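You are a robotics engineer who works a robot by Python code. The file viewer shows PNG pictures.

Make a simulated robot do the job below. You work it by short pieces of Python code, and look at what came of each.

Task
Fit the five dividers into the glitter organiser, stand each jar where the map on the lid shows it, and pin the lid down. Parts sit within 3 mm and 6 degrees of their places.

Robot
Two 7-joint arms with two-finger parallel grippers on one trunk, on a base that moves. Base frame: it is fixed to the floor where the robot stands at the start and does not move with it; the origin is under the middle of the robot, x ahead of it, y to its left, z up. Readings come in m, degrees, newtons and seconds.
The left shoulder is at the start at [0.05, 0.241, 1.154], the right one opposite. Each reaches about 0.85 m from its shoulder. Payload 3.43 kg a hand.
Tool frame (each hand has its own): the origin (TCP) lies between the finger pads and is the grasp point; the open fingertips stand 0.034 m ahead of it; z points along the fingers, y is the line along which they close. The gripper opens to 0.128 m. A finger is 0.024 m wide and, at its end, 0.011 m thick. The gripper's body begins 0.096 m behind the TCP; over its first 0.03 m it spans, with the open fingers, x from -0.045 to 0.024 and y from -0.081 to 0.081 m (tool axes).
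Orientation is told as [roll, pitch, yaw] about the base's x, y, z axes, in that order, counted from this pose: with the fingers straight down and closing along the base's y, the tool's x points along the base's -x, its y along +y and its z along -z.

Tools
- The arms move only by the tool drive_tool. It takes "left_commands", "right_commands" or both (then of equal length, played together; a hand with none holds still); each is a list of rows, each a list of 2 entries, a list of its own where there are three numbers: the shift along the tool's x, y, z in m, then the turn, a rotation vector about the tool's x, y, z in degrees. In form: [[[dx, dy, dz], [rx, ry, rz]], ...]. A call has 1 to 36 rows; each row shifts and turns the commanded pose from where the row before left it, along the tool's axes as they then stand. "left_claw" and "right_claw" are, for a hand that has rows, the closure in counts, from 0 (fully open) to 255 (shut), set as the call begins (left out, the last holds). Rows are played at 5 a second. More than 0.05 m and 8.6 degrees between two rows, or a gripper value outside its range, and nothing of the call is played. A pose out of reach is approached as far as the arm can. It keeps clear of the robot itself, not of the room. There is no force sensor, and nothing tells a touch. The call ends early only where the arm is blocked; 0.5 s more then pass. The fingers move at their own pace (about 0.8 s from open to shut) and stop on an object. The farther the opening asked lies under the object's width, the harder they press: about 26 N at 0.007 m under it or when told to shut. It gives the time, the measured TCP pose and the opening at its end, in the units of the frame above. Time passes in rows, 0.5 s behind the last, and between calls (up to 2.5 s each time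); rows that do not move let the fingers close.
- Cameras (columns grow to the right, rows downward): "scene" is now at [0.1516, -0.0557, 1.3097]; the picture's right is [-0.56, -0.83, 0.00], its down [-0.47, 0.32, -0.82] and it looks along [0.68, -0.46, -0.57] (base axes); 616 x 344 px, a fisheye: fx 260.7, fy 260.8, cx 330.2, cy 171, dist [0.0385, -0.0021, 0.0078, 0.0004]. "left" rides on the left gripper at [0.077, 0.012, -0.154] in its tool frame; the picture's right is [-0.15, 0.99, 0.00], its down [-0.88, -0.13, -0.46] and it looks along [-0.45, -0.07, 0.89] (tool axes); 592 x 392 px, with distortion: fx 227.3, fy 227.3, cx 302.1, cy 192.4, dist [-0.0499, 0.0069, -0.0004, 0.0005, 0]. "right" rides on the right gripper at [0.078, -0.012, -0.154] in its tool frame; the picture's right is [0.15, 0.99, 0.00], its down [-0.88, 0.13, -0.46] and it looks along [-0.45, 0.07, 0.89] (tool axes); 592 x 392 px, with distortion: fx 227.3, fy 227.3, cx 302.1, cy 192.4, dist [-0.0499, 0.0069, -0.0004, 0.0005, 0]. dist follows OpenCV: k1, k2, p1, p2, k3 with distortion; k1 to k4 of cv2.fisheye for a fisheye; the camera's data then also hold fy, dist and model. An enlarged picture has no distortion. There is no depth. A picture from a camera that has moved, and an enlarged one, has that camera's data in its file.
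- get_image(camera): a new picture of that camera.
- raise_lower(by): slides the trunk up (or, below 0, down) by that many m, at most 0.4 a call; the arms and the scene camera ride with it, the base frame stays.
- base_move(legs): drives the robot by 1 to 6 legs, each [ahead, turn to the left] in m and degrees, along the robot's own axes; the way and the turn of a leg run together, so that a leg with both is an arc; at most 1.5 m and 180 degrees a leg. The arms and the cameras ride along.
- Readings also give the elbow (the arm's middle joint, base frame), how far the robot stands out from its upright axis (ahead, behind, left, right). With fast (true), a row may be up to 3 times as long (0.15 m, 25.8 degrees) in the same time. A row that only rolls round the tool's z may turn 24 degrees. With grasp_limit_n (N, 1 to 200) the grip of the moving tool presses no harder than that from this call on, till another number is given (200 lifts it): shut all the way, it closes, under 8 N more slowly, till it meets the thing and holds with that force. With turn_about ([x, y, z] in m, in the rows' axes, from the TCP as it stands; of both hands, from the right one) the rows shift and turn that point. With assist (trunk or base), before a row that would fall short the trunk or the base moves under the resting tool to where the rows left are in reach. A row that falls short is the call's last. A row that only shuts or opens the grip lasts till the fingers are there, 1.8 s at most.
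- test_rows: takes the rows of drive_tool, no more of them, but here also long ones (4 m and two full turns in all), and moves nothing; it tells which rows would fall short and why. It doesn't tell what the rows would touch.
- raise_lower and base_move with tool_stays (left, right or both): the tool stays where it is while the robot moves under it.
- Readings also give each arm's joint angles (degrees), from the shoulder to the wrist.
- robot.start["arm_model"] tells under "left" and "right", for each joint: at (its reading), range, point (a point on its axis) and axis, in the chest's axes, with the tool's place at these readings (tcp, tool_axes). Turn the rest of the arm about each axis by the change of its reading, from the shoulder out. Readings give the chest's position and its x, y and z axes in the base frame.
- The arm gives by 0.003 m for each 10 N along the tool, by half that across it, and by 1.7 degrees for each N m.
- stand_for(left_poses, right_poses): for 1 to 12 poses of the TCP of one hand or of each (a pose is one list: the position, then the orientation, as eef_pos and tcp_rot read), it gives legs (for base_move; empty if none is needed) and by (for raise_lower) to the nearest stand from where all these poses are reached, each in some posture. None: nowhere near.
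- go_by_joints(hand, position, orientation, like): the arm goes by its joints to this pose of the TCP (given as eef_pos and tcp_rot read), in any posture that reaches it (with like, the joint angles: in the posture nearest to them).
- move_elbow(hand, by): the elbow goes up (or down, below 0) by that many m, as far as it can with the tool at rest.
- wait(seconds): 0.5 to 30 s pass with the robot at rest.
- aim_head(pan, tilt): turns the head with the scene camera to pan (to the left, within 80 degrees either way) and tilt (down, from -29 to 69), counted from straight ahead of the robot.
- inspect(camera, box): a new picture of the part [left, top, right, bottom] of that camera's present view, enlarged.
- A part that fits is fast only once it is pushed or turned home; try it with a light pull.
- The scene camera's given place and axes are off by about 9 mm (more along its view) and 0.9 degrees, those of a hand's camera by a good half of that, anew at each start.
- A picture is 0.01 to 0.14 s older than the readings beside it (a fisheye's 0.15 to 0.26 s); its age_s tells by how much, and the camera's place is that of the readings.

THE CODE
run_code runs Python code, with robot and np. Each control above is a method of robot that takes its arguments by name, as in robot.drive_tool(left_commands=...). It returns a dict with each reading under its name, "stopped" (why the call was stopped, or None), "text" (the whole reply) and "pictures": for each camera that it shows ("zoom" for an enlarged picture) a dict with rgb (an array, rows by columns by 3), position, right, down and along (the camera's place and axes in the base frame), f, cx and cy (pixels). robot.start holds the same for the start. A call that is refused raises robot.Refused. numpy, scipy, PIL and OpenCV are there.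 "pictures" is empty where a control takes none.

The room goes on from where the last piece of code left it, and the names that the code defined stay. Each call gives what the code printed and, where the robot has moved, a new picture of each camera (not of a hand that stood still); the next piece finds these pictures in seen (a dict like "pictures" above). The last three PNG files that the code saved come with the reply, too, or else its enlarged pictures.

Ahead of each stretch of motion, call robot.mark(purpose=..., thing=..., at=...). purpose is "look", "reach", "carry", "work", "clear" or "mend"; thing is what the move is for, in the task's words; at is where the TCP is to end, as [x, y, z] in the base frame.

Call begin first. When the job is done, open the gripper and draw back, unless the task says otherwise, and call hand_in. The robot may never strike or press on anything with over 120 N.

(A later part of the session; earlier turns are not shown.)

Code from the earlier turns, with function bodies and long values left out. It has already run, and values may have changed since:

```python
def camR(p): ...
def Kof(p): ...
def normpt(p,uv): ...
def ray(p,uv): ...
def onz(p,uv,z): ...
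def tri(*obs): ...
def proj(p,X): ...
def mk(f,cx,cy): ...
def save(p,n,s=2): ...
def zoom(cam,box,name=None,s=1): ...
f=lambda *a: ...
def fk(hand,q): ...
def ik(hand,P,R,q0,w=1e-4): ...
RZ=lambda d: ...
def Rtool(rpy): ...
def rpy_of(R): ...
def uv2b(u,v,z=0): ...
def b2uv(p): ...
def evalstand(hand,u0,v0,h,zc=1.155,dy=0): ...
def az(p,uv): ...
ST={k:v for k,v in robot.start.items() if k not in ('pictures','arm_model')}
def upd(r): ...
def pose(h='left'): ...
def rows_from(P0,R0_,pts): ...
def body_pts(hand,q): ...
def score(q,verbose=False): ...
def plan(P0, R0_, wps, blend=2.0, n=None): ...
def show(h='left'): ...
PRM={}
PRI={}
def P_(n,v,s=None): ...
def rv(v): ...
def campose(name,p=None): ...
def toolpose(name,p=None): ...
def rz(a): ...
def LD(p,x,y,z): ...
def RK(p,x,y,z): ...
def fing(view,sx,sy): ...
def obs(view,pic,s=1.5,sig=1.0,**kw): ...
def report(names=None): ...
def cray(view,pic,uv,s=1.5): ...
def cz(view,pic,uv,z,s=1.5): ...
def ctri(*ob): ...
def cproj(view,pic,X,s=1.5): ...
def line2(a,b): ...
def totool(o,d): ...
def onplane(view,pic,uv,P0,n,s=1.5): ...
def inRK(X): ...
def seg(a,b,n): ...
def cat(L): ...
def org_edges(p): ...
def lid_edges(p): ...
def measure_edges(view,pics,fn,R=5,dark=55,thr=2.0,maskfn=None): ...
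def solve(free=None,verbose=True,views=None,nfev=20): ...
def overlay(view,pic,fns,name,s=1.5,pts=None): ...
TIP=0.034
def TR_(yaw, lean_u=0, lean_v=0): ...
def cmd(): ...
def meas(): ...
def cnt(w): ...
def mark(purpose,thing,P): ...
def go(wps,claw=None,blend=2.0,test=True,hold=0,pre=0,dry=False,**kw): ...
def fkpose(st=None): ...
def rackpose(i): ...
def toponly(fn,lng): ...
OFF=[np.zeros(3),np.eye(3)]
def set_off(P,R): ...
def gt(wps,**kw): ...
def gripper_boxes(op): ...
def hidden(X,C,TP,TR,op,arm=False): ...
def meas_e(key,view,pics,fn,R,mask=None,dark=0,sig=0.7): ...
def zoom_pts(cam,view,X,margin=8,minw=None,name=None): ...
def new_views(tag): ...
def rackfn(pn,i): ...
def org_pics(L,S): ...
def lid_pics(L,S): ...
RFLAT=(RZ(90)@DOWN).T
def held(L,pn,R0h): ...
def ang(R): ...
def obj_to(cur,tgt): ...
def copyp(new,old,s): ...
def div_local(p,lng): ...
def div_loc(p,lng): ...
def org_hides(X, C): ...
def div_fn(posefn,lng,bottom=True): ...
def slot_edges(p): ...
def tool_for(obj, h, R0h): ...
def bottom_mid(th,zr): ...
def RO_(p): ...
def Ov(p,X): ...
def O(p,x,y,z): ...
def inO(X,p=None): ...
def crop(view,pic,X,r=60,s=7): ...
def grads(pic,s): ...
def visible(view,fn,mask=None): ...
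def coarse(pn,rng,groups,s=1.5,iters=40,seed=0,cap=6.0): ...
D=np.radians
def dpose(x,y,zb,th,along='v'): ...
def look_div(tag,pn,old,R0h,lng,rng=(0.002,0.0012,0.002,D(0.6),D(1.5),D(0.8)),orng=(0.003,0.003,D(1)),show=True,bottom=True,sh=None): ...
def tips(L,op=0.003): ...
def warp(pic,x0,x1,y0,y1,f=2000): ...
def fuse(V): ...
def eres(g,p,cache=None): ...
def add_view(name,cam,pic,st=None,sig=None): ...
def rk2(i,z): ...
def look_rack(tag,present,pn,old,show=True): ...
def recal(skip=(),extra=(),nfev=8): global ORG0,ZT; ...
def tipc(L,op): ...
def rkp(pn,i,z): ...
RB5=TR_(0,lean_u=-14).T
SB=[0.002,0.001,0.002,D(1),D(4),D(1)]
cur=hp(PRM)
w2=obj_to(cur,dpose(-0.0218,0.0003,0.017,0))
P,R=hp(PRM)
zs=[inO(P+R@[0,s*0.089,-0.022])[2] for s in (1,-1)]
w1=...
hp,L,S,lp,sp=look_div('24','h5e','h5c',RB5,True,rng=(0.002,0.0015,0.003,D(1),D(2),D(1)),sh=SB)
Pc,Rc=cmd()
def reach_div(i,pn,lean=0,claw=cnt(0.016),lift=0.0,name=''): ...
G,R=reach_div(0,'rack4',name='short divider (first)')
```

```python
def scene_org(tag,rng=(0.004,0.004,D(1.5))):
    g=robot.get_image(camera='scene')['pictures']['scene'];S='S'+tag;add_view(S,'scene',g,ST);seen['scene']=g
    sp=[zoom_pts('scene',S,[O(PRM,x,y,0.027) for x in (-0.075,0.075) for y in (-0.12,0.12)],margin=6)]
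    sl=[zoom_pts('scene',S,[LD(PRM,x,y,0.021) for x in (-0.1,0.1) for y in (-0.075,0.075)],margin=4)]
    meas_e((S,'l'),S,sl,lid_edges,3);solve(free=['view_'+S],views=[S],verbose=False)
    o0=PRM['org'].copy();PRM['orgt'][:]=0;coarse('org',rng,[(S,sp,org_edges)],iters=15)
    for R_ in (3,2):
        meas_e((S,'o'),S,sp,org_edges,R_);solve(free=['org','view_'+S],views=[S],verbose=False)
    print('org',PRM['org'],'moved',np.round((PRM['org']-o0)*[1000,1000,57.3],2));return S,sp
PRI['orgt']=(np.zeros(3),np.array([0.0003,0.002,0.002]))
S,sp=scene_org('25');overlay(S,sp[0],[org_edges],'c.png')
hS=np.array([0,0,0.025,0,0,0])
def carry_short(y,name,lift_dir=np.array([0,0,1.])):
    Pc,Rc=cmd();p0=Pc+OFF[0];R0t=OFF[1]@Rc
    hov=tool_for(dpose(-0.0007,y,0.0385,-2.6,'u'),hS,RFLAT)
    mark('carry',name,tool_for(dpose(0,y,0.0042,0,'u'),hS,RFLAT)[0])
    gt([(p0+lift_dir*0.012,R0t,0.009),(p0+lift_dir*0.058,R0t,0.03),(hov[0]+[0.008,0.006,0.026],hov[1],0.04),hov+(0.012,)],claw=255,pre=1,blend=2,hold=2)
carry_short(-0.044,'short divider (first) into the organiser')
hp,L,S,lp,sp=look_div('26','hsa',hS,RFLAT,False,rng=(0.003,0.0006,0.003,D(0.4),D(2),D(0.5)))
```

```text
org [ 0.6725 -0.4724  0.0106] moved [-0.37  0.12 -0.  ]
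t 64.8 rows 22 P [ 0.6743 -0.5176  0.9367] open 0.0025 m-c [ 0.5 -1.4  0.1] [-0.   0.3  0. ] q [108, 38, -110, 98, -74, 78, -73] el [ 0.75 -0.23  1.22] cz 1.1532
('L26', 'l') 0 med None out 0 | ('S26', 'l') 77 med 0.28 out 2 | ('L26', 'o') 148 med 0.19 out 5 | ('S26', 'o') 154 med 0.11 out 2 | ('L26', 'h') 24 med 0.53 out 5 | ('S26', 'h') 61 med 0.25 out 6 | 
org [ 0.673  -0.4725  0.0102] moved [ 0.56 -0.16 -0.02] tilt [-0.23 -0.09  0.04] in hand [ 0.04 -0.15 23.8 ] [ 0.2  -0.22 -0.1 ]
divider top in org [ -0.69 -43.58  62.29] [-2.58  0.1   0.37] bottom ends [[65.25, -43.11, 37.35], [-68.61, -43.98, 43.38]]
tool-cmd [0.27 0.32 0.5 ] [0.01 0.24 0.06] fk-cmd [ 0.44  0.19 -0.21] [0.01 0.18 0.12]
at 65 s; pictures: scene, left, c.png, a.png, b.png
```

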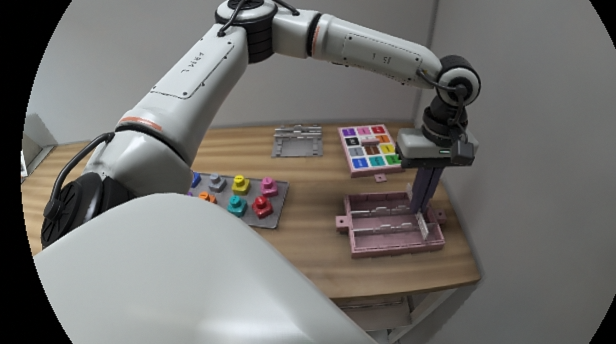

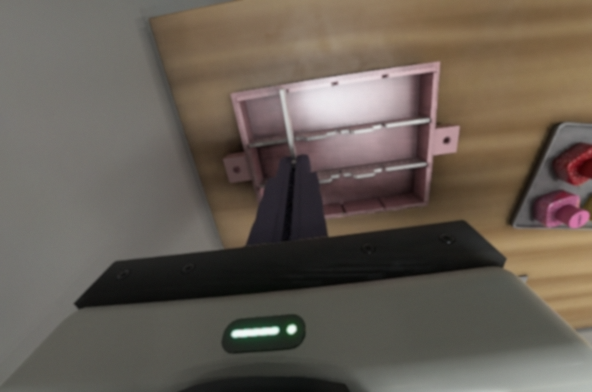

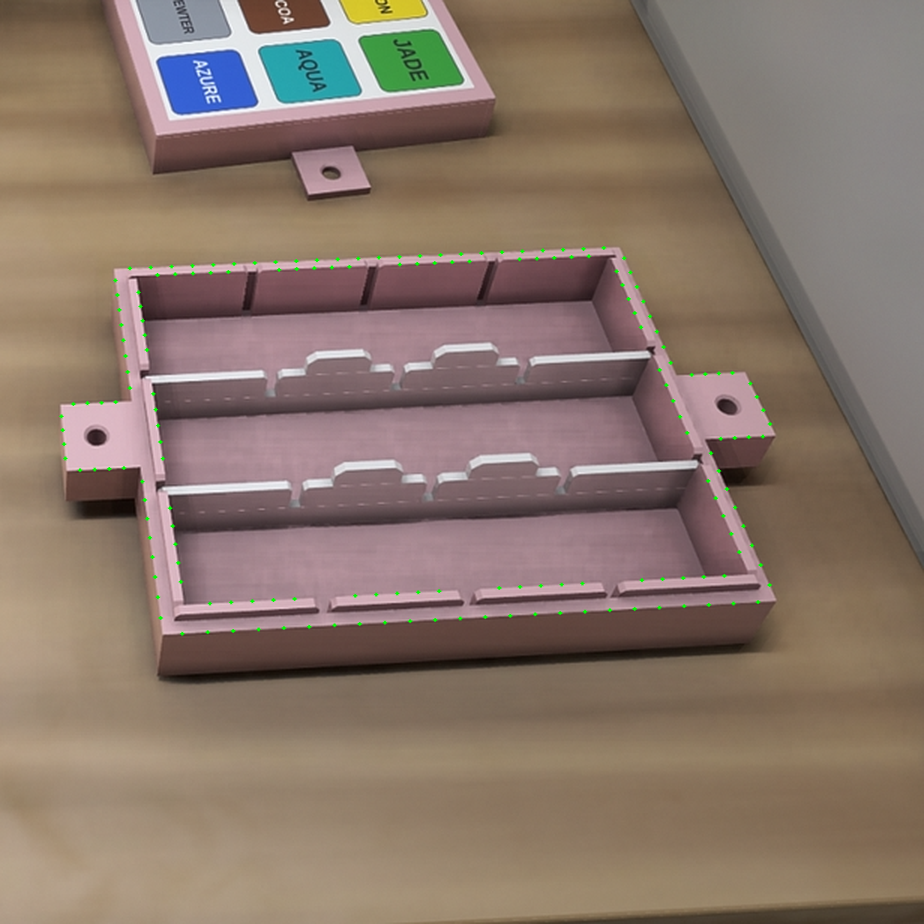

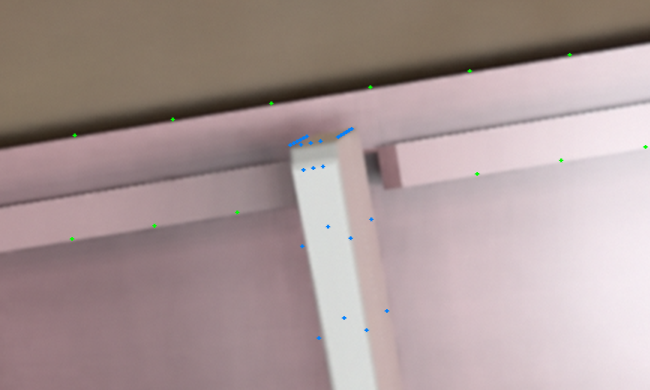

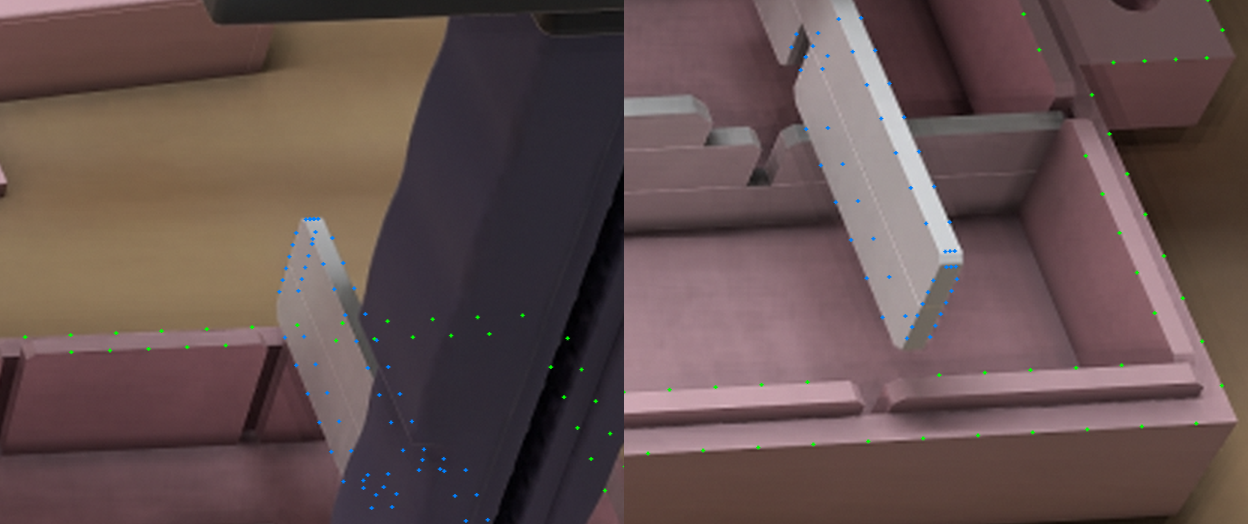

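```python
def hook_short(y):
    cur=hp(PRM)
    w1=obj_to(cur,dpose(-0.0005,y,0.034,-2.6,'u'))
    w2=obj_to(cur,dpose(-0.0005,y,0.0258,-2.6,'u'))
    w3=obj_to(cur,dpose(0.0005,y,0.0252,-2.6,'u'))
    go([w1+(0.005,),w2+(0.004,),w3+(0.0015,)],blend=0.6,hold=1)
RS=(0.002,0.0006,0.002,D(0.4),D(3),D(0.5))
hook_short(-0.044)
hp,L,S,lp,sp=look_div('27','hsb','hsa',RFLAT,False,rng=RS)
```

```text
t 66.2 rows 6 P [ 0.676  -0.5166  0.9214] open 0.0025 m-c [0.1 0.1 0. ] [ 0.02  0.23 -0.13] q [106, 38, -111, 98, -76, 77, -74] el [ 0.76 -0.23  1.22] cz 1.1532
('L27', 'l') 0 med None out 0 | ('S27', 'l') 75 med 0.28 out 2 | ('L27', 'o') 149 med 0.19 out 4 | ('S27', 'o') 153 med 0.12 out 3 | ('L27', 'h') 23 med 0.3 out 3 | ('S27', 'h') 57 med 0.34 out 0 | 
org [ 0.673  -0.4724  0.0098] moved [-0.06  0.07 -0.02] tilt [-0.22 -0.04  0.  ] in hand [ 1.26  0.   23.5 ] [ 0.06 -0.38 -0.18]
divider top in org [  0.37 -43.98  47.12] [-2.46  0.2  -0.1 ] bottom ends [[66.36, -44.02, 22.31], [-67.51, -43.8, 28.07]]
tool-cmd [0.27 0.24 0.11] [ 0.02  0.27 -0.13] fk-cmd [-0.05  0.05 -0.65] [ 0.06  0.36 -0.1 ]
at 66 s; pictures: scene, left, a.png, b.png
```

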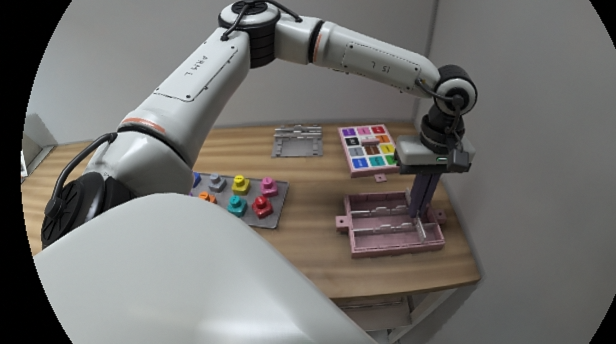

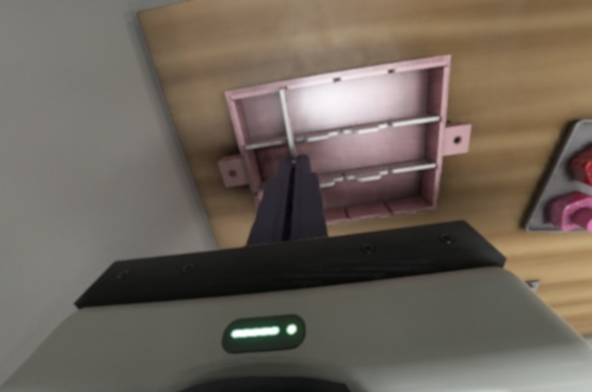

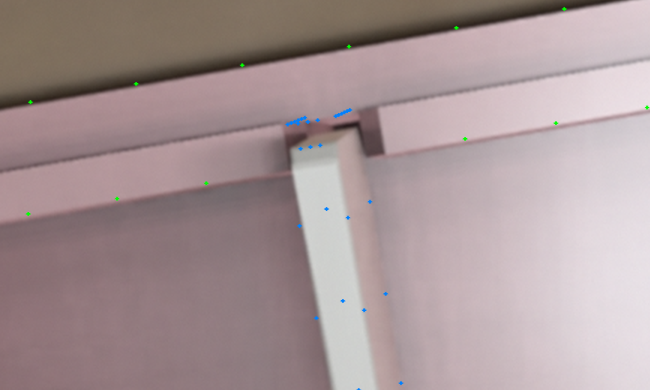

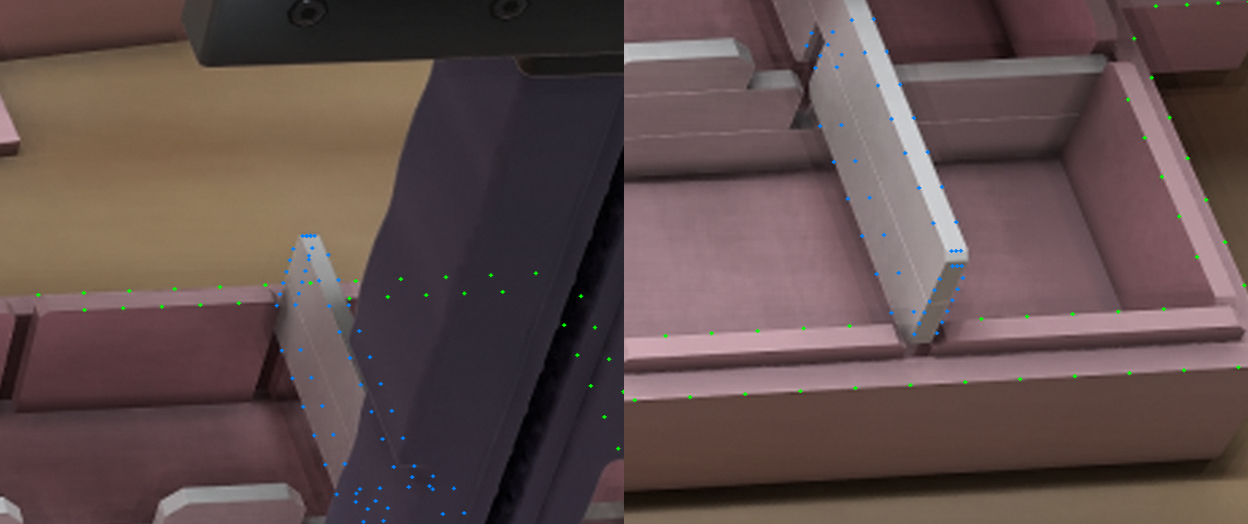

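```python
PRM['hsb']=PRM['hsa'].copy();HF=div_fn(hp,False)
for R_ in (3,2):
    meas_e((L,'h'),L,lp,HF,R_+1);meas_e((S,'h'),S,sp,HF,R_)
    solve(free=['hsb','org','view_'+L,'view_'+S],views=[L,S],verbose=False)
P,R=hp(PRM);print(PRM['hsb']*1000,[np.round(inO(P+R@[0,s*0.067,-0.022])*1000,2) for s in (1,-1)])
overlay(L,lp[3],[org_edges,HF],'a.png');
```

```text
[ 0.1283 -0.1985 24.4348  6.3993 -2.6493 -1.9045] [array([ 67.3 , -44.54,  21.02]), array([-66.55, -44.19,  27.26])]
at 66 s; pictures: a.png
```

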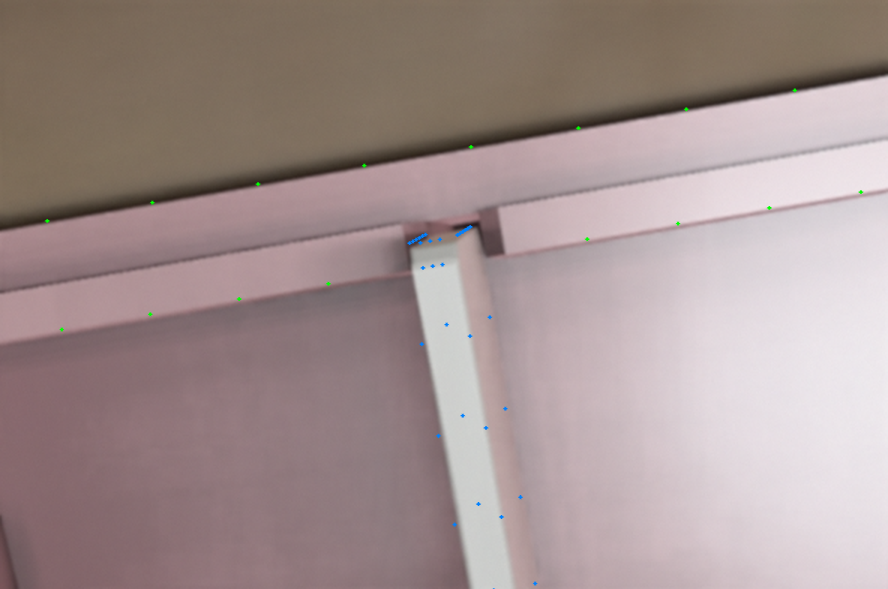

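```python
RS=(0.0005,0.0005,0.0015,D(0.4),D(2.5),D(0.4))
def finish_short(y,tag,pn,old,name):
    global hp,L,S,lp,sp
    cur=hp(PRM)
    w1=obj_to(cur,dpose(0.0004,y,0.0208,0,'u'))
    w2=obj_to(cur,dpose(0.0001,y,0.0175,0,'u'))
    w3=obj_to(cur,dpose(0.0000,y,0.011,0,'u'))
    go([w1+(0.0025,1.4),w2+(0.004,),w3+(0.004,)],blend=0.6,hold=1)
    hp,L,S,lp,sp=look_div(tag+'a',pn+'a',old,RFLAT,False,rng=RS)
    P,R=hp(PRM);zs=[inO(P+R@[0,s*0.067,-0.022])[2] for s in (1,-1)]
    if max(zs)<0.0128 and abs(zs[0]-zs[1])<0.002:
        w1=obj_to((P,R),dpose(0.0,y,0.0042,0,'u'))
        mark('work',name+': press home',w1[0])
        go([w1+(0.005,),(w1[0]-[0,0,0.004],w1[1],0.003)],blend=0.6,hold=1)
        hp,L,S,lp,sp=look_div(tag+'b',pn+'b',pn+'a',RFLAT,False,rng=RS,bottom=False)
finish_short(-0.044,'28','hsc','hsb','short divider (first)')
```

```text
t 67.5 rows 6 P [ 0.6723 -0.5168  0.9085] open 0.0025 m-c [-1.1 -0.4  0.3] [-0.17  0.2  -0.08] q [106, 37, -112, 100, -79, 76, -70] el [ 0.76 -0.23  1.22] cz 1.1532
('L28a', 'l') 0 med None out 0 | ('S28a', 'l') 76 med 0.3 out 2 | ('L28a', 'o') 120 med 0.26 out 2 | ('S28a', 'o') 155 med 0.11 out 1 | ('L28a', 'h') 24 med 0.87 out 1 | ('S28a', 'h') 49 med 0.27 out 5 | 
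org [ 0.6727 -0.4724  0.0102] moved [-0.31 -0.01  0.01] tilt [ 0.1  -0.03  0.05] in hand [ 0.02 -0.02 22.42] [ 0.23 -0.14 -0.  ]
divider top in org [  0.38 -44.18  34.95] [ 0.06 -0.08 -0.18] bottom ends [[67.4, -44.42, 13.07], [-66.6, -44.0, 12.93]]
tool-cmd [ 0.22 -0.17  0.4 ] [-0.15  0.22 -0.17] fk-cmd [ 0.1  -0.52 -0.72] [-0.19  0.31 -0.15]
at 68 s; pictures: scene, left, a.png, b.png
```

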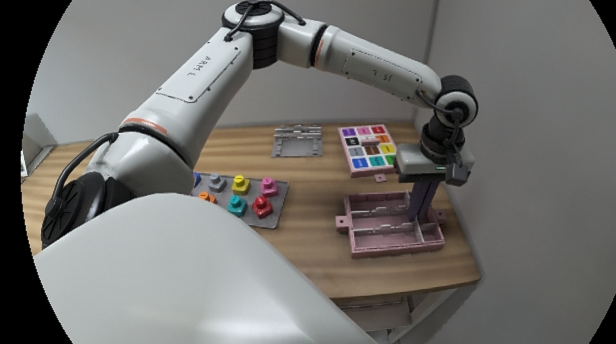

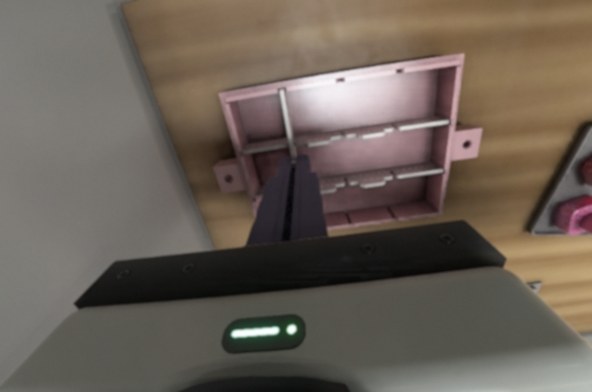

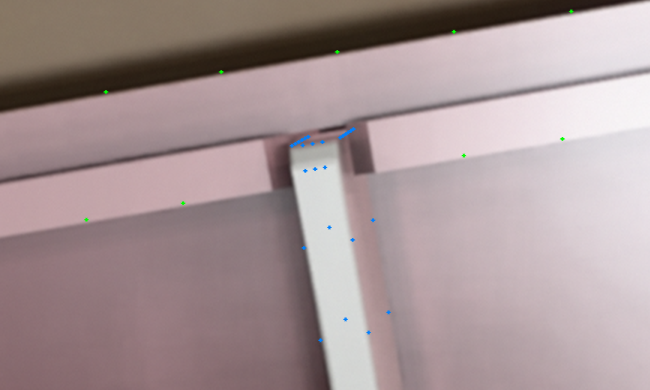

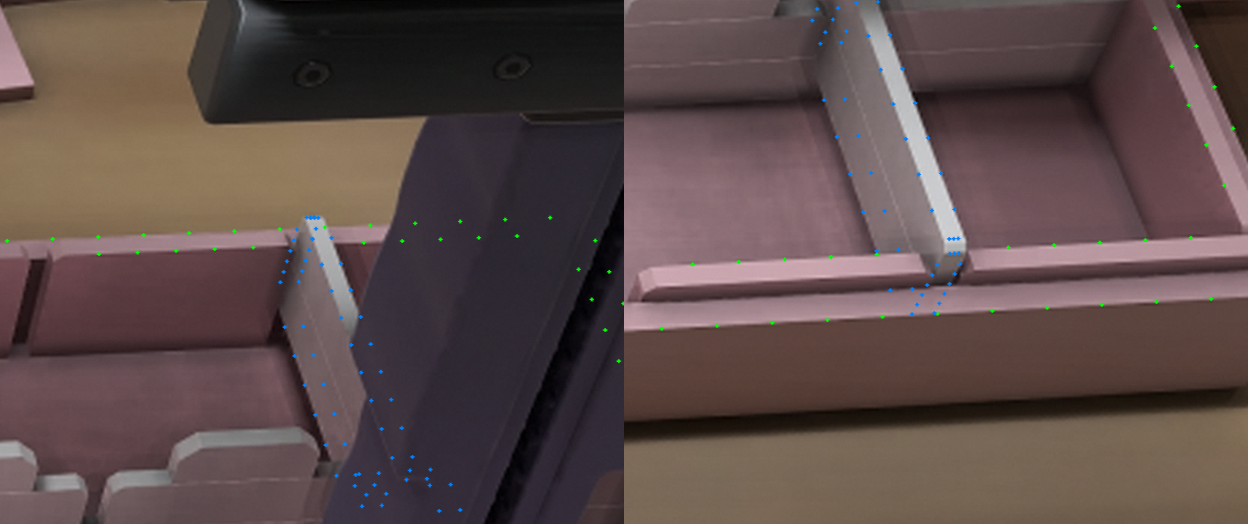

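```python
Pc,Rc=cmd()
mark('work','short divider (first): press home',Pc-[0,0,0.007])
go([(Pc-[0.0002,0,0.007],Rc,0.005),(Pc-[0.0002,0,0.011],Rc,0.003)],blend=0.6,hold=2)
hp,L,S,lp,sp=look_div('29','hsd','hsb',RFLAT,False,rng=RS,bottom=False)
```

```text
t 68.8 rows 6 P [ 0.6741 -0.5158  0.9012] open 0.0025 m-c [0.9 0.7 4. ] [-0.17  0.2  -0.08] q [105, 37, -113, 100, -80, 75, -70] el [ 0.75 -0.24  1.21] cz 1.1532
('L29', 'l') 0 med None out 0 | ('S29', 'l') 73 med 0.28 out 1 | ('L29', 'o') 120 med 0.27 out 3 | ('S29', 'o') 155 med 0.13 out 1 | ('L29', 'h') 24 med 0.85 out 2 | ('S29', 'h') 21 med 0.28 out 0 | 
org [ 0.6729 -0.4724  0.0105] moved [0.18 0.02 0.02] tilt [-0.12 -0.05 -0.01] in hand [ 0.45 -0.2  24.04] [0.3  0.14 0.1 ]
divider top in org [ -0.06 -44.23  25.91] [-0.21 -0.19 -0.31] bottom ends [[66.86, -44.67, 3.72], [-67.14, -43.94, 4.22]]
tool-cmd [ 0.56 -0.01  3.79] [-0.21  0.16 -0.19] fk-cmd [ 0.56 -0.49  3.23] [-0.24  0.19 -0.19]
at 69 s; pictures: scene, left, a.png, b.png
```

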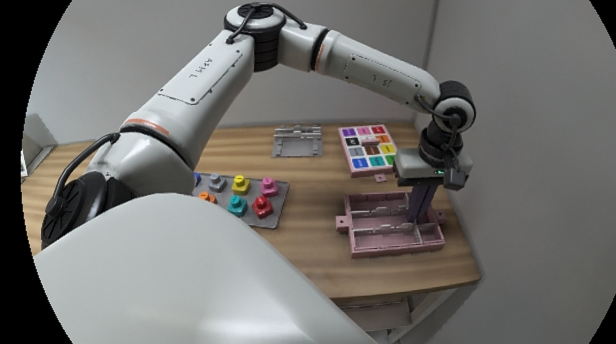

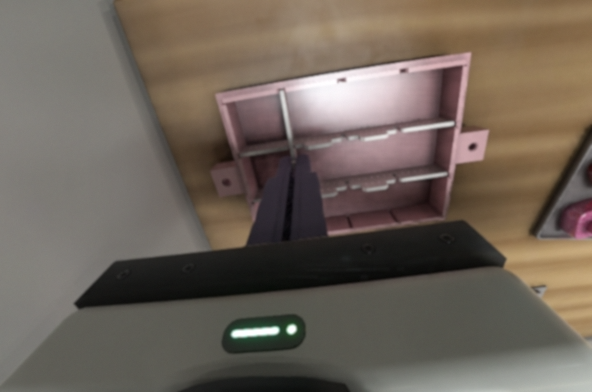

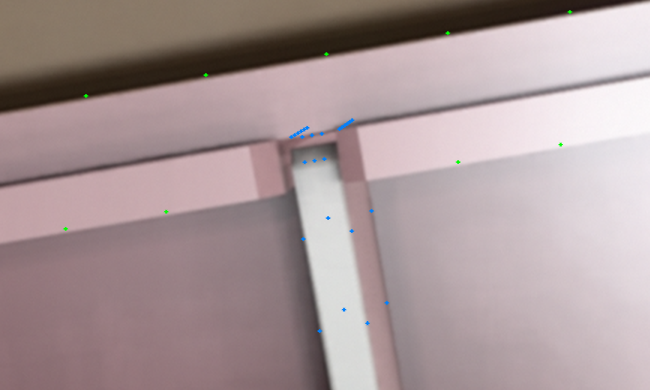

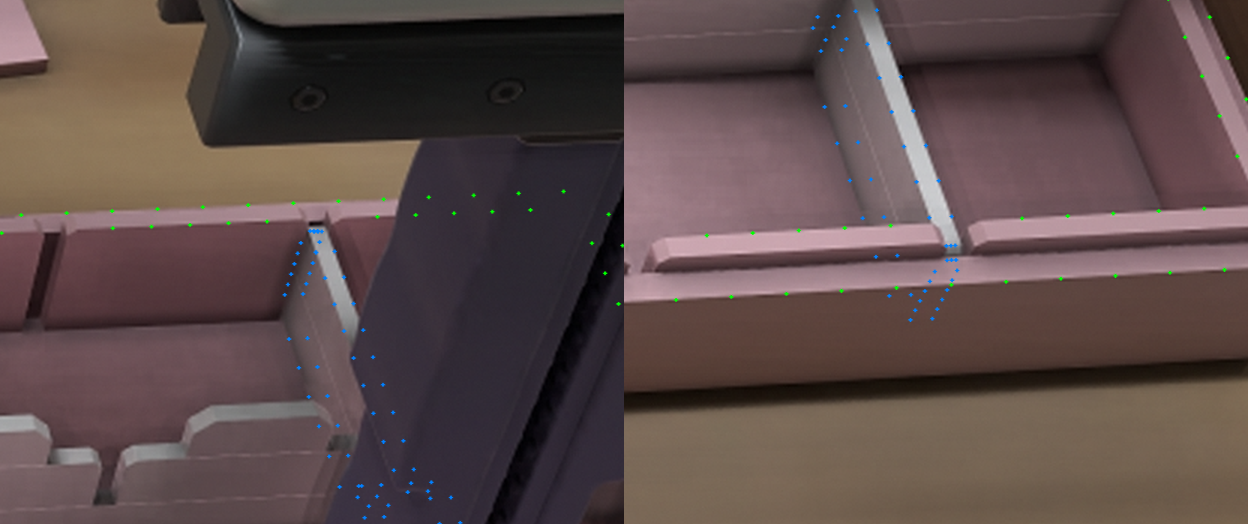

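```python
Pc,Rc=cmd()
mark('work','short divider (first): light pull',Pc+[0,0,0.0057])
go([(Pc+[0,0,0.0057],Rc,0.004)],blend=0.6,hold=2)
PRI['orgt']=(np.zeros(3),np.array([0.003,0.03,0.03]))
hp,L,S,lp,sp=look_div('30','hse','hsb',RFLAT,False,rng=RS,bottom=False)
PRI['orgt']=(np.zeros(3),np.array([0.0003,0.002,0.002]))
```

```text
t 69.9 rows 5 P [ 0.6734 -0.5176  0.9036] open 0.0025 m-c [ 0.2 -1.1  0.7] [-0.17  0.2  -0.18] q [105, 37, -112, 100, -80, 75, -70] el [ 0.75 -0.23  1.21] cz 1.1531
('L30', 'l') 0 med None out 0 | ('S30', 'l') 75 med 0.31 out 2 | ('L30', 'o') 120 med 0.26 out 3 | ('S30', 'o') 155 med 0.1 out 1 | ('L30', 'h') 24 med 0.88 out 2 | ('S30', 'h') 25 med 0.29 out 0 | 
org [ 0.6727 -0.4725  0.01  ] moved [-0.17 -0.09 -0.03] tilt [ 0.15 -0.07  0.06] in hand [ 0.53 -0.17 23.96] [0.3  0.23 0.08]
divider top in org [ -0.11 -44.19  28.24] [-0.27 -0.14 -0.32] bottom ends [[66.78, -44.62, 5.97], [-67.21, -43.87, 6.61]]
tool-cmd [ 0.45 -0.08  0.62] [-0.19  0.19 -0.24] fk-cmd [ 0.5  -0.4  -0.41] [-0.2   0.25 -0.18]
at 70 s; pictures: scene, a.png, b.png
```

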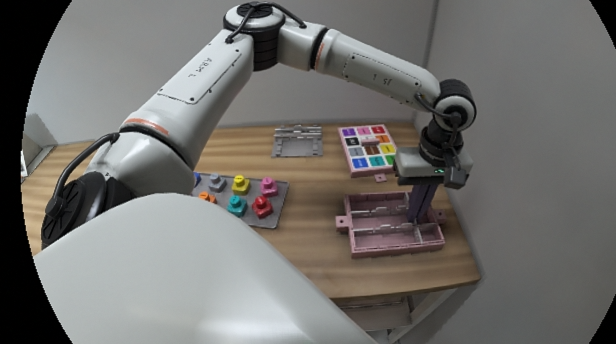

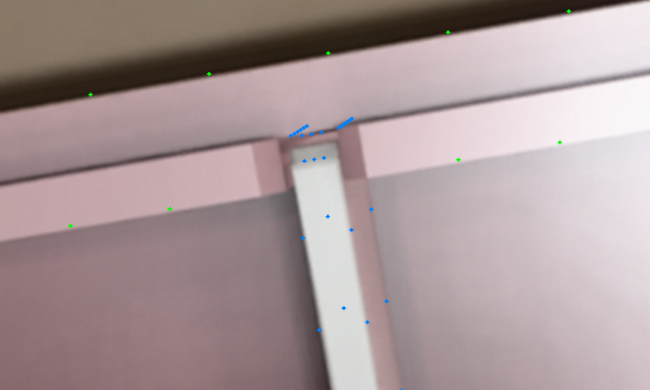

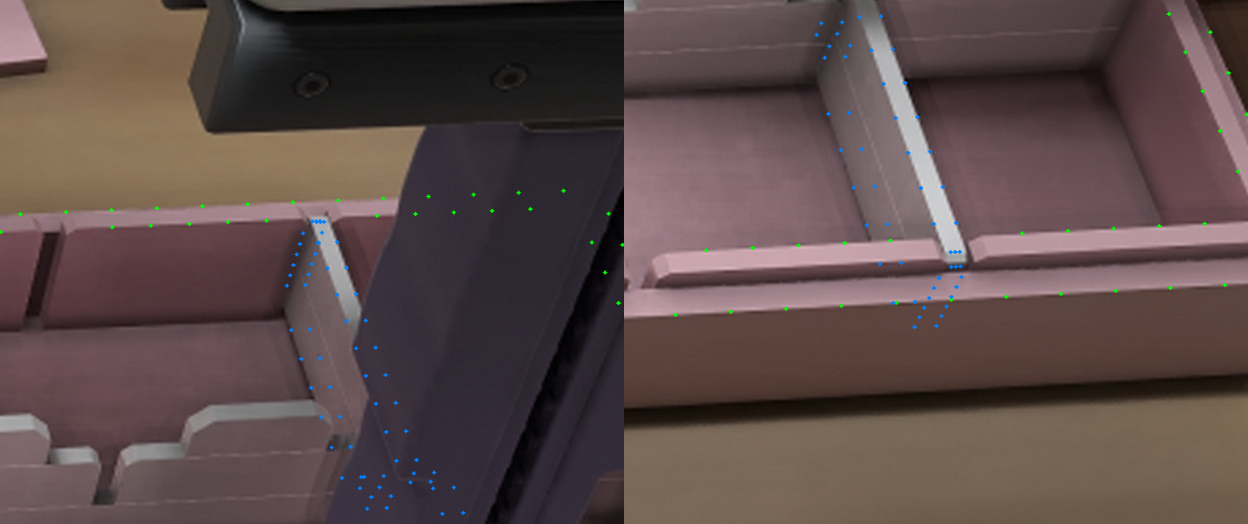

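```python
Pc,Rc=cmd()
mark('work','short divider (first): seat it',Pc-[0,0,0.003])
go([(Pc-[0,0,0.003],Rc,0.003)],blend=0.5)
OFF[0]=np.array([0.0005,-0.0001,0.0002]);OFF[1]=rv(D([-0.1,0.05,-0.18]))
G,R=reach_div(2,'rack4',lift=0.045,name='short divider (second)')
z=zoom('left',[220,60,370,220],'a.png',1.5);z=zoom('scene',[262,90,334,165],'b.png',1.5)
```

```text
t 70.6 rows 2 P [ 0.673  -0.5161  0.9014] open 0.0025 m-c [-0.2  0.3  1.5] [-0.17  0.2  -0.08] q [105, 37, -112, 100, -80, 75, -70] el [ 0.75 -0.24  1.21] cz 1.1532
t 75.4 rows 20 P [ 0.9726 -0.266   0.8998] open 0.0166 m-c [-0.4 -0.3  0.3] [ 0.    0.25 -0.25] q [109, 69, -122, 68, -79, 80, -44] el [ 0.76 -0.06  1.19] cz 1.1537
at 75 s; pictures: scene, left, a.png, b.png
```

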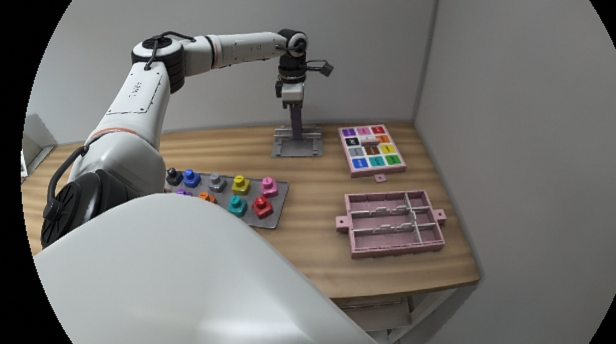

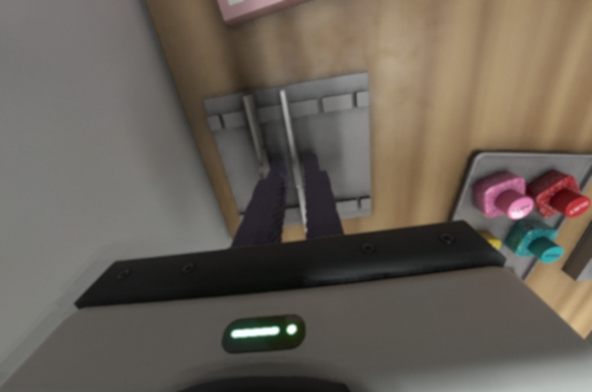

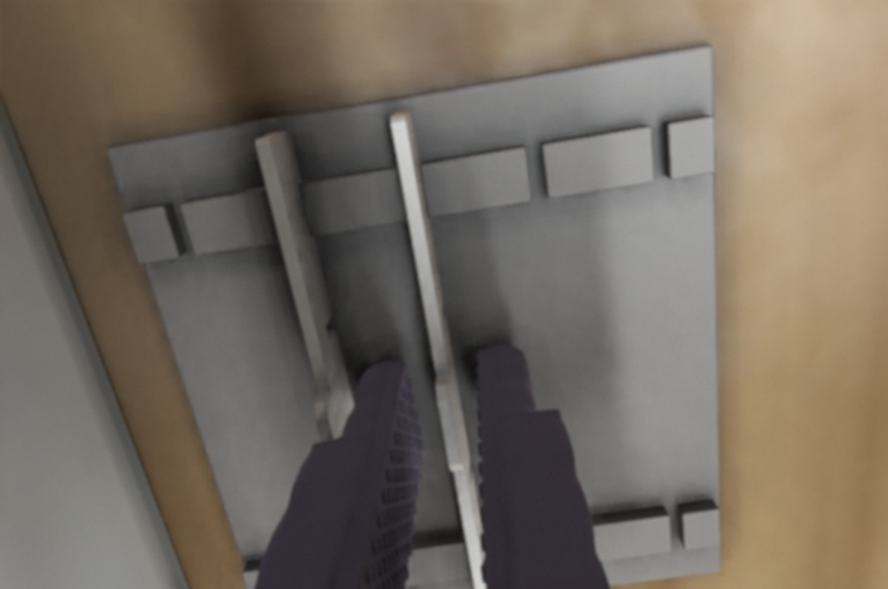

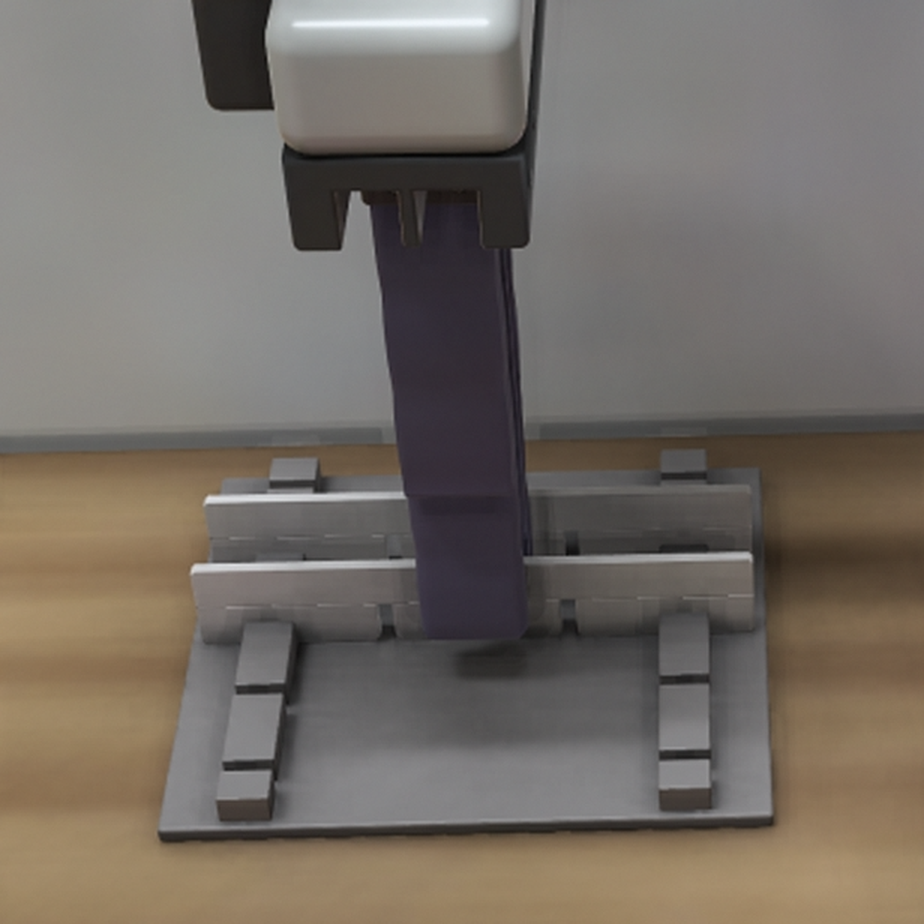

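```python
S,sp=scene_org('31')
hS=np.array([0,0,0.0243,0,0,0])
carry_short(0.0,'short divider (second) into the organiser')
hp,L,S,lp,sp=look_div('32','hta',hS,RFLAT,False,rng=(0.002,0.0006,0.002,D(0.4),D(2),D(0.5)))
```

```text
org [ 0.6728 -0.4723  0.0105] moved [0.1  0.16 0.03]
t 80.1 rows 22 P [ 0.6745 -0.4713  0.9341] open 0.0024 m-c [ 0.8  0.9 -1.6] [-0.1  -0.25 -0.28] q [110, 46, -112, 108, -77, 78, -71] el [ 0.76 -0.19  1.22] cz 1.153
('L32', 'l') 0 med None out 0 | ('S32', 'l') 46 med 0.22 out 1 | ('L32', 'o') 152 med 0.17 out 2 | ('S32', 'o') 159 med 0.11 out 0 | ('L32', 'h') 24 med 0.56 out 5 | ('S32', 'h') 51 med 0.26 out 2 | 
org [ 0.6731 -0.4725  0.0109] moved [ 0.31 -0.16  0.02] tilt [-0.33 -0.03 -0.03] in hand [-0.8  -0.09 23.5 ] [ 0.03 -0.17 -0.08]
divider top in org [ 1.08  0.82 60.22] [-2.25  0.01 -0.13] bottom ends [[67.17, 0.67, 35.66], [-66.73, 0.98, 40.92]]
tool-cmd [ 0.63  0.67 -1.1 ] [-0.09 -0.16 -0.37] fk-cmd [ 0.55  0.55 -1.32] [-0.09 -0.19 -0.38]
at 80 s; pictures: scene, left, a.png, b.png
```

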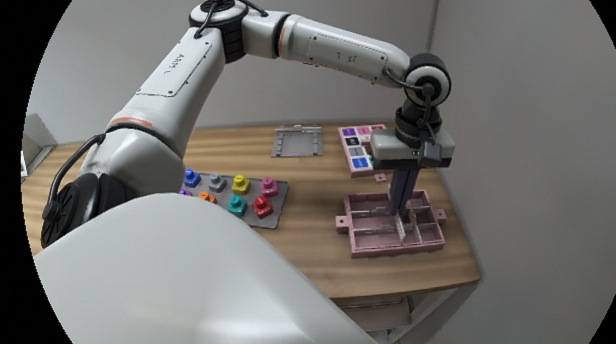

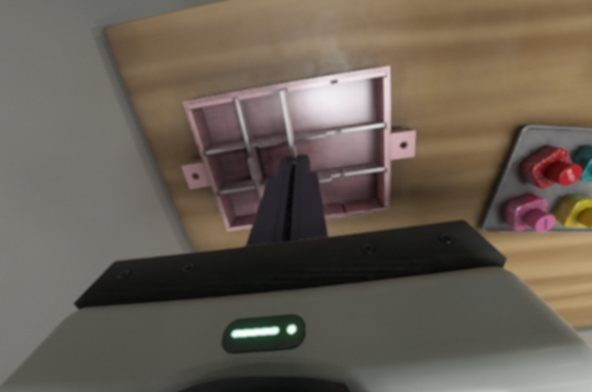

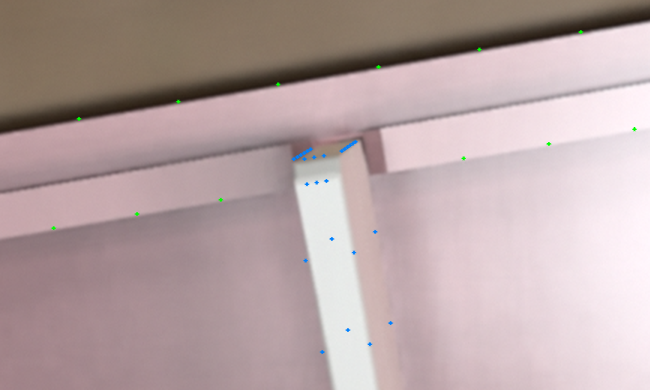

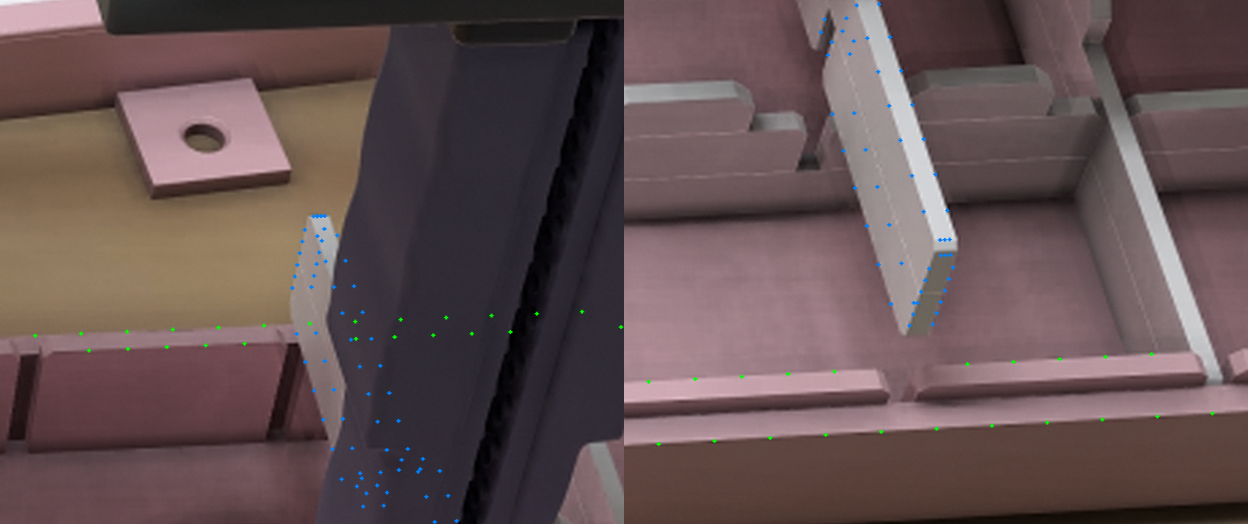

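```python
def hook_short(y):
    cur=hp(PRM)
    w1=obj_to(cur,dpose(-0.0005,y,0.034,-2.6,'u'))
    w2=obj_to(cur,dpose(-0.0005,y,0.0255,-2.6,'u'))
    w3=obj_to(cur,dpose(0.0005,y,0.0249,-2.6,'u'))
    go([w1+(0.005,),w2+(0.004,),w3+(0.0015,)],blend=0.6,hold=2)
hook_short(0.0)
hp,L,S,lp,sp=look_div('33','htb','hta',RFLAT,False,rng=RS)
```

```text
t 81.7 rows 7 P [ 0.6737 -0.4726  0.9213] open 0.0024 m-c [-0.6  0.5 -1. ] [-0.12 -0.03 -0.02] q [108, 46, -113, 108, -78, 77, -71] el [ 0.76 -0.18  1.22] cz 1.153
('L33', 'l') 0 med None out 0 | ('S33', 'l') 50 med 0.23 out 2 | ('L33', 'o') 152 med 0.15 out 2 | ('S33', 'o') 156 med 0.11 out 2 | ('L33', 'h') 24 med 0.23 out 3 | ('S33', 'h') 52 med 0.27 out 2 | 
org [ 0.6729 -0.4725  0.0108] moved [-0.25 -0.   -0.01] tilt [-0.29  0.01 -0.05] in hand [-0.67 -0.05 23.6 ] [-0.18 -0.03 -0.06]
divider top in org [ 1.26  0.03 47.25] [-2.96  0.13  0.32] bottom ends [[67.04, 0.46, 21.87], [-66.78, -0.3, 28.78]]
tool-cmd [ 0.31  0.66 -0.55] [-0.15 -0.   -0.03] fk-cmd [ 0.22  0.19 -1.03] [-0.11  0.01 -0.06]
at 82 s; pictures: scene, left, a.png, b.png
```

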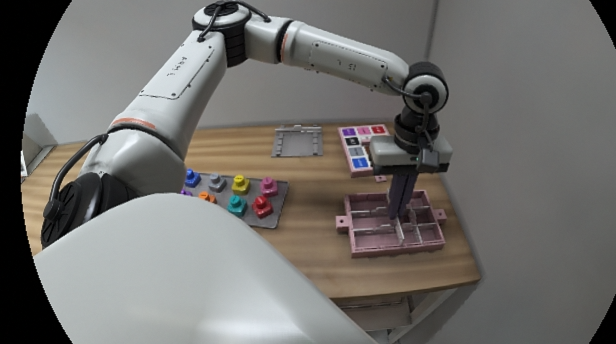

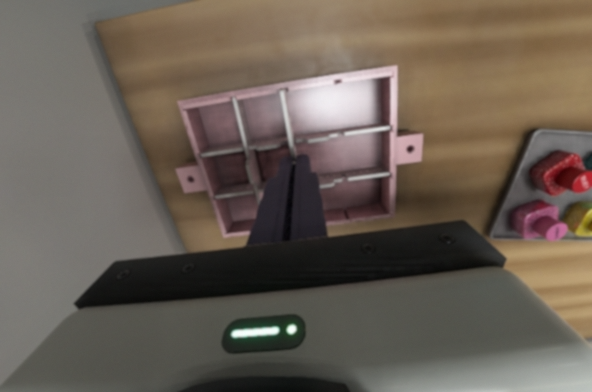

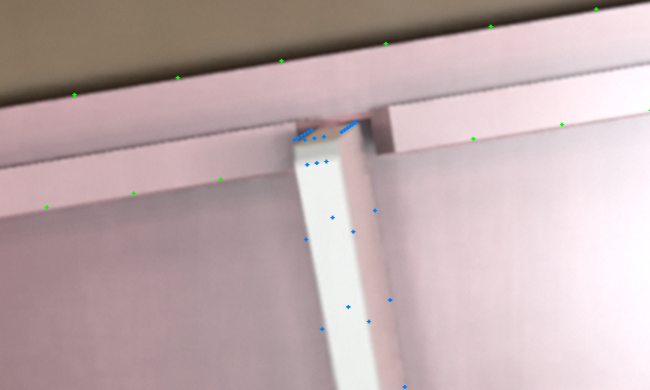

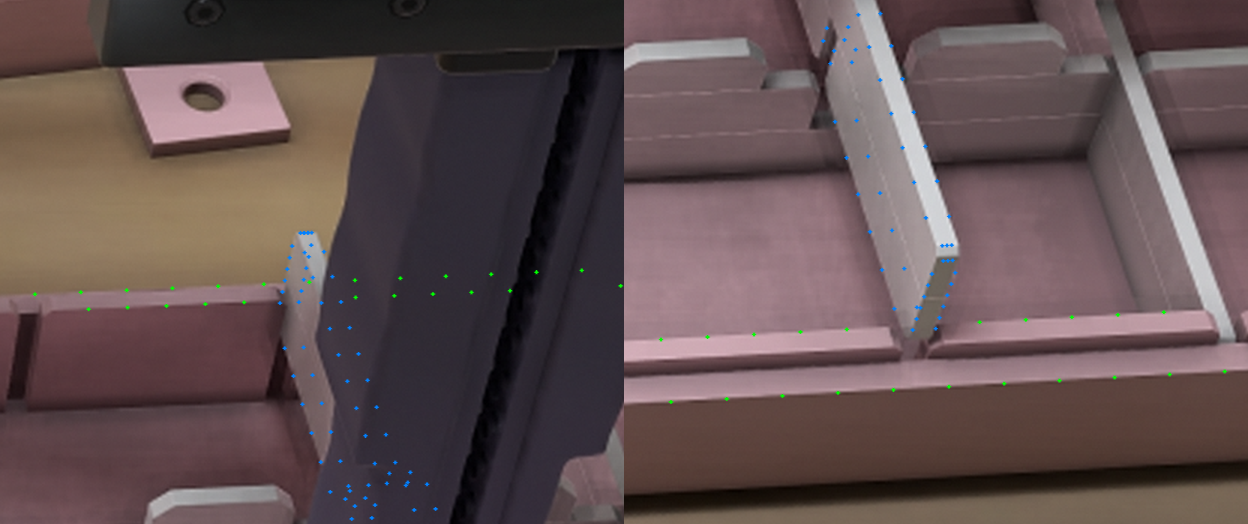

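```python
def finish_short(y,name):
    cur=hp(PRM)
    w1=obj_to(cur,dpose(0.0005,y,0.0208,0,'u'))
    w2=obj_to(cur,dpose(0.0001,y,0.0175,0,'u'))
    w3=obj_to(cur,dpose(0.0000,y,0.0042,0,'u'))
    mark('work',name+': press home',w3[0])
    go([w1+(0.0025,1.4),w2+(0.004,),w3+(0.005,),(w3[0]-[0,0,0.003],w3[1],0.003)],blend=0.6,hold=2)
finish_short(0.0,'short divider (second)')
hp,L,S,lp,sp=look_div('34','htc','htb',RFLAT,False,rng=RS,bottom=False)
```

```text
t 83.7 rows 10 P [ 0.6731 -0.4729  0.9005] open 0.0023 m-c [1.2 0.1 2.4] [-0.16 -0.13 -0.1 ] q [107, 44, -115, 109, -82, 74, -68] el [ 0.76 -0.2   1.22] cz 1.156
('L34', 'l') 0 med None out 0 | ('S34', 'l') 49 med 0.25 out 1 | ('L34', 'o') 127 med 0.25 out 0 | ('S34', 'o') 140 med 0.09 out 2 | ('L34', 'h') 24 med 0.54 out 1 | ('S34', 'h') 19 med 0.35 out 0 | 
org [ 0.673  -0.4724  0.01  ] moved [ 0.13  0.12 -0.05] tilt [-0.28 -0.01  0.05] in hand [-0.83 -0.02 23.95] [-0.24 -0.17 -0.19]
divider top in org [ 0.01 -0.34 26.34] [0.34 0.06 0.08] bottom ends [[67.14, -0.22, 4.79], [-66.86, -0.41, 4.0]]
tool-cmd [0.29 0.43 3.02] [-0.16 -0.15 -0.14] fk-cmd [-0.22  0.62  3.09] [-0.13 -0.16 -0.12]
at 84 s; pictures: scene, left, a.png, b.png
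```

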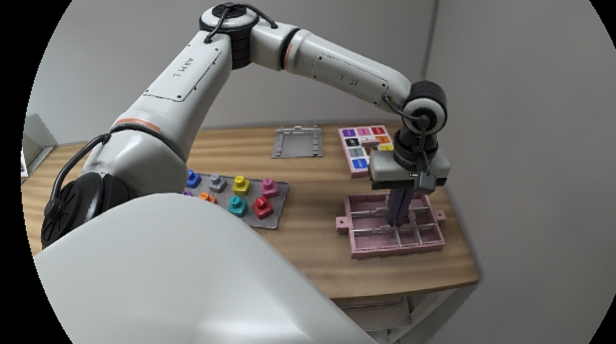

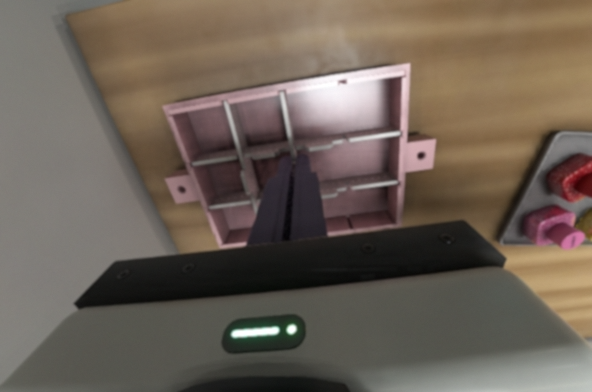

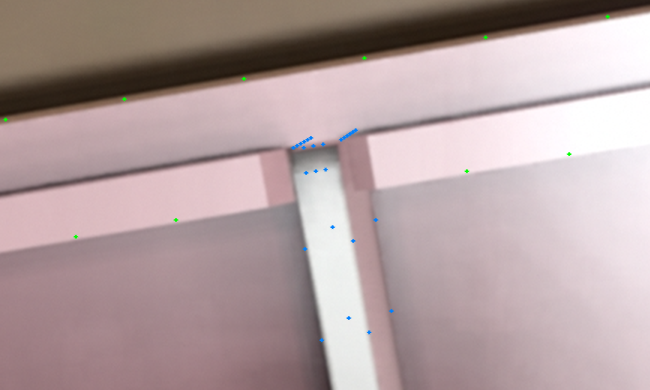

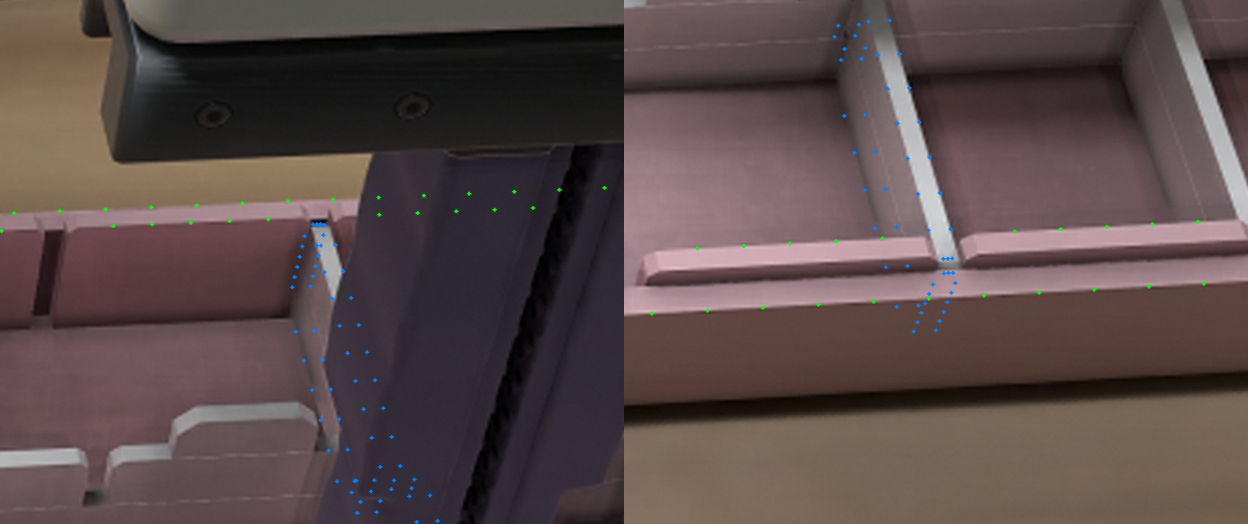

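```python
def reach_div(i,pn,lean=0,claw=cnt(0.016),lift=0.0,name=''):
    yaw=np.degrees(PRM[pn][2]);R=RZ(yaw)@TR_(90,lean_u=lean);G=rkp(pn,i,-0.009)+[0.0095*np.tan(D(lean)),0,0]-R@[0,0,TIP]
    Pc,Rc=cmd();p0=Pc+OFF[0];R0t=OFF[1]@Rc
    w=[(p0+[0,0,lift],R0t,0.025)] if lift else []
    w+=[(G-R@[0,0,0.055],R,0.04),(G-R@[0,0,0.022],R,0.02),(G,R,0.01)]
    mark('reach',name,G)
    gt(w,claw=claw,pre=1 if lift else 0,blend=2.0)
    return G,R
G,R=reach_div(3,'rack4',lean=-6,lift=0.048,name='short divider (third)')
z=zoom('left',[220,60,370,220],'a.png',1.5);z=zoom('scene',[255,50,345,165],'b.png',1.5)
```

```text
t 88.2 rows 20 P [ 0.9988 -0.2675  0.8983] open 0.0163 m-c [ 2.2 -1.6 -1. ] [-0.3  -0.05 -0.35] q [108, 69, -121, 69, -83, 75, -43] el [ 0.76 -0.06  1.18] cz 1.1533
at 88 s; pictures: scene, left, a.png, b.png
```

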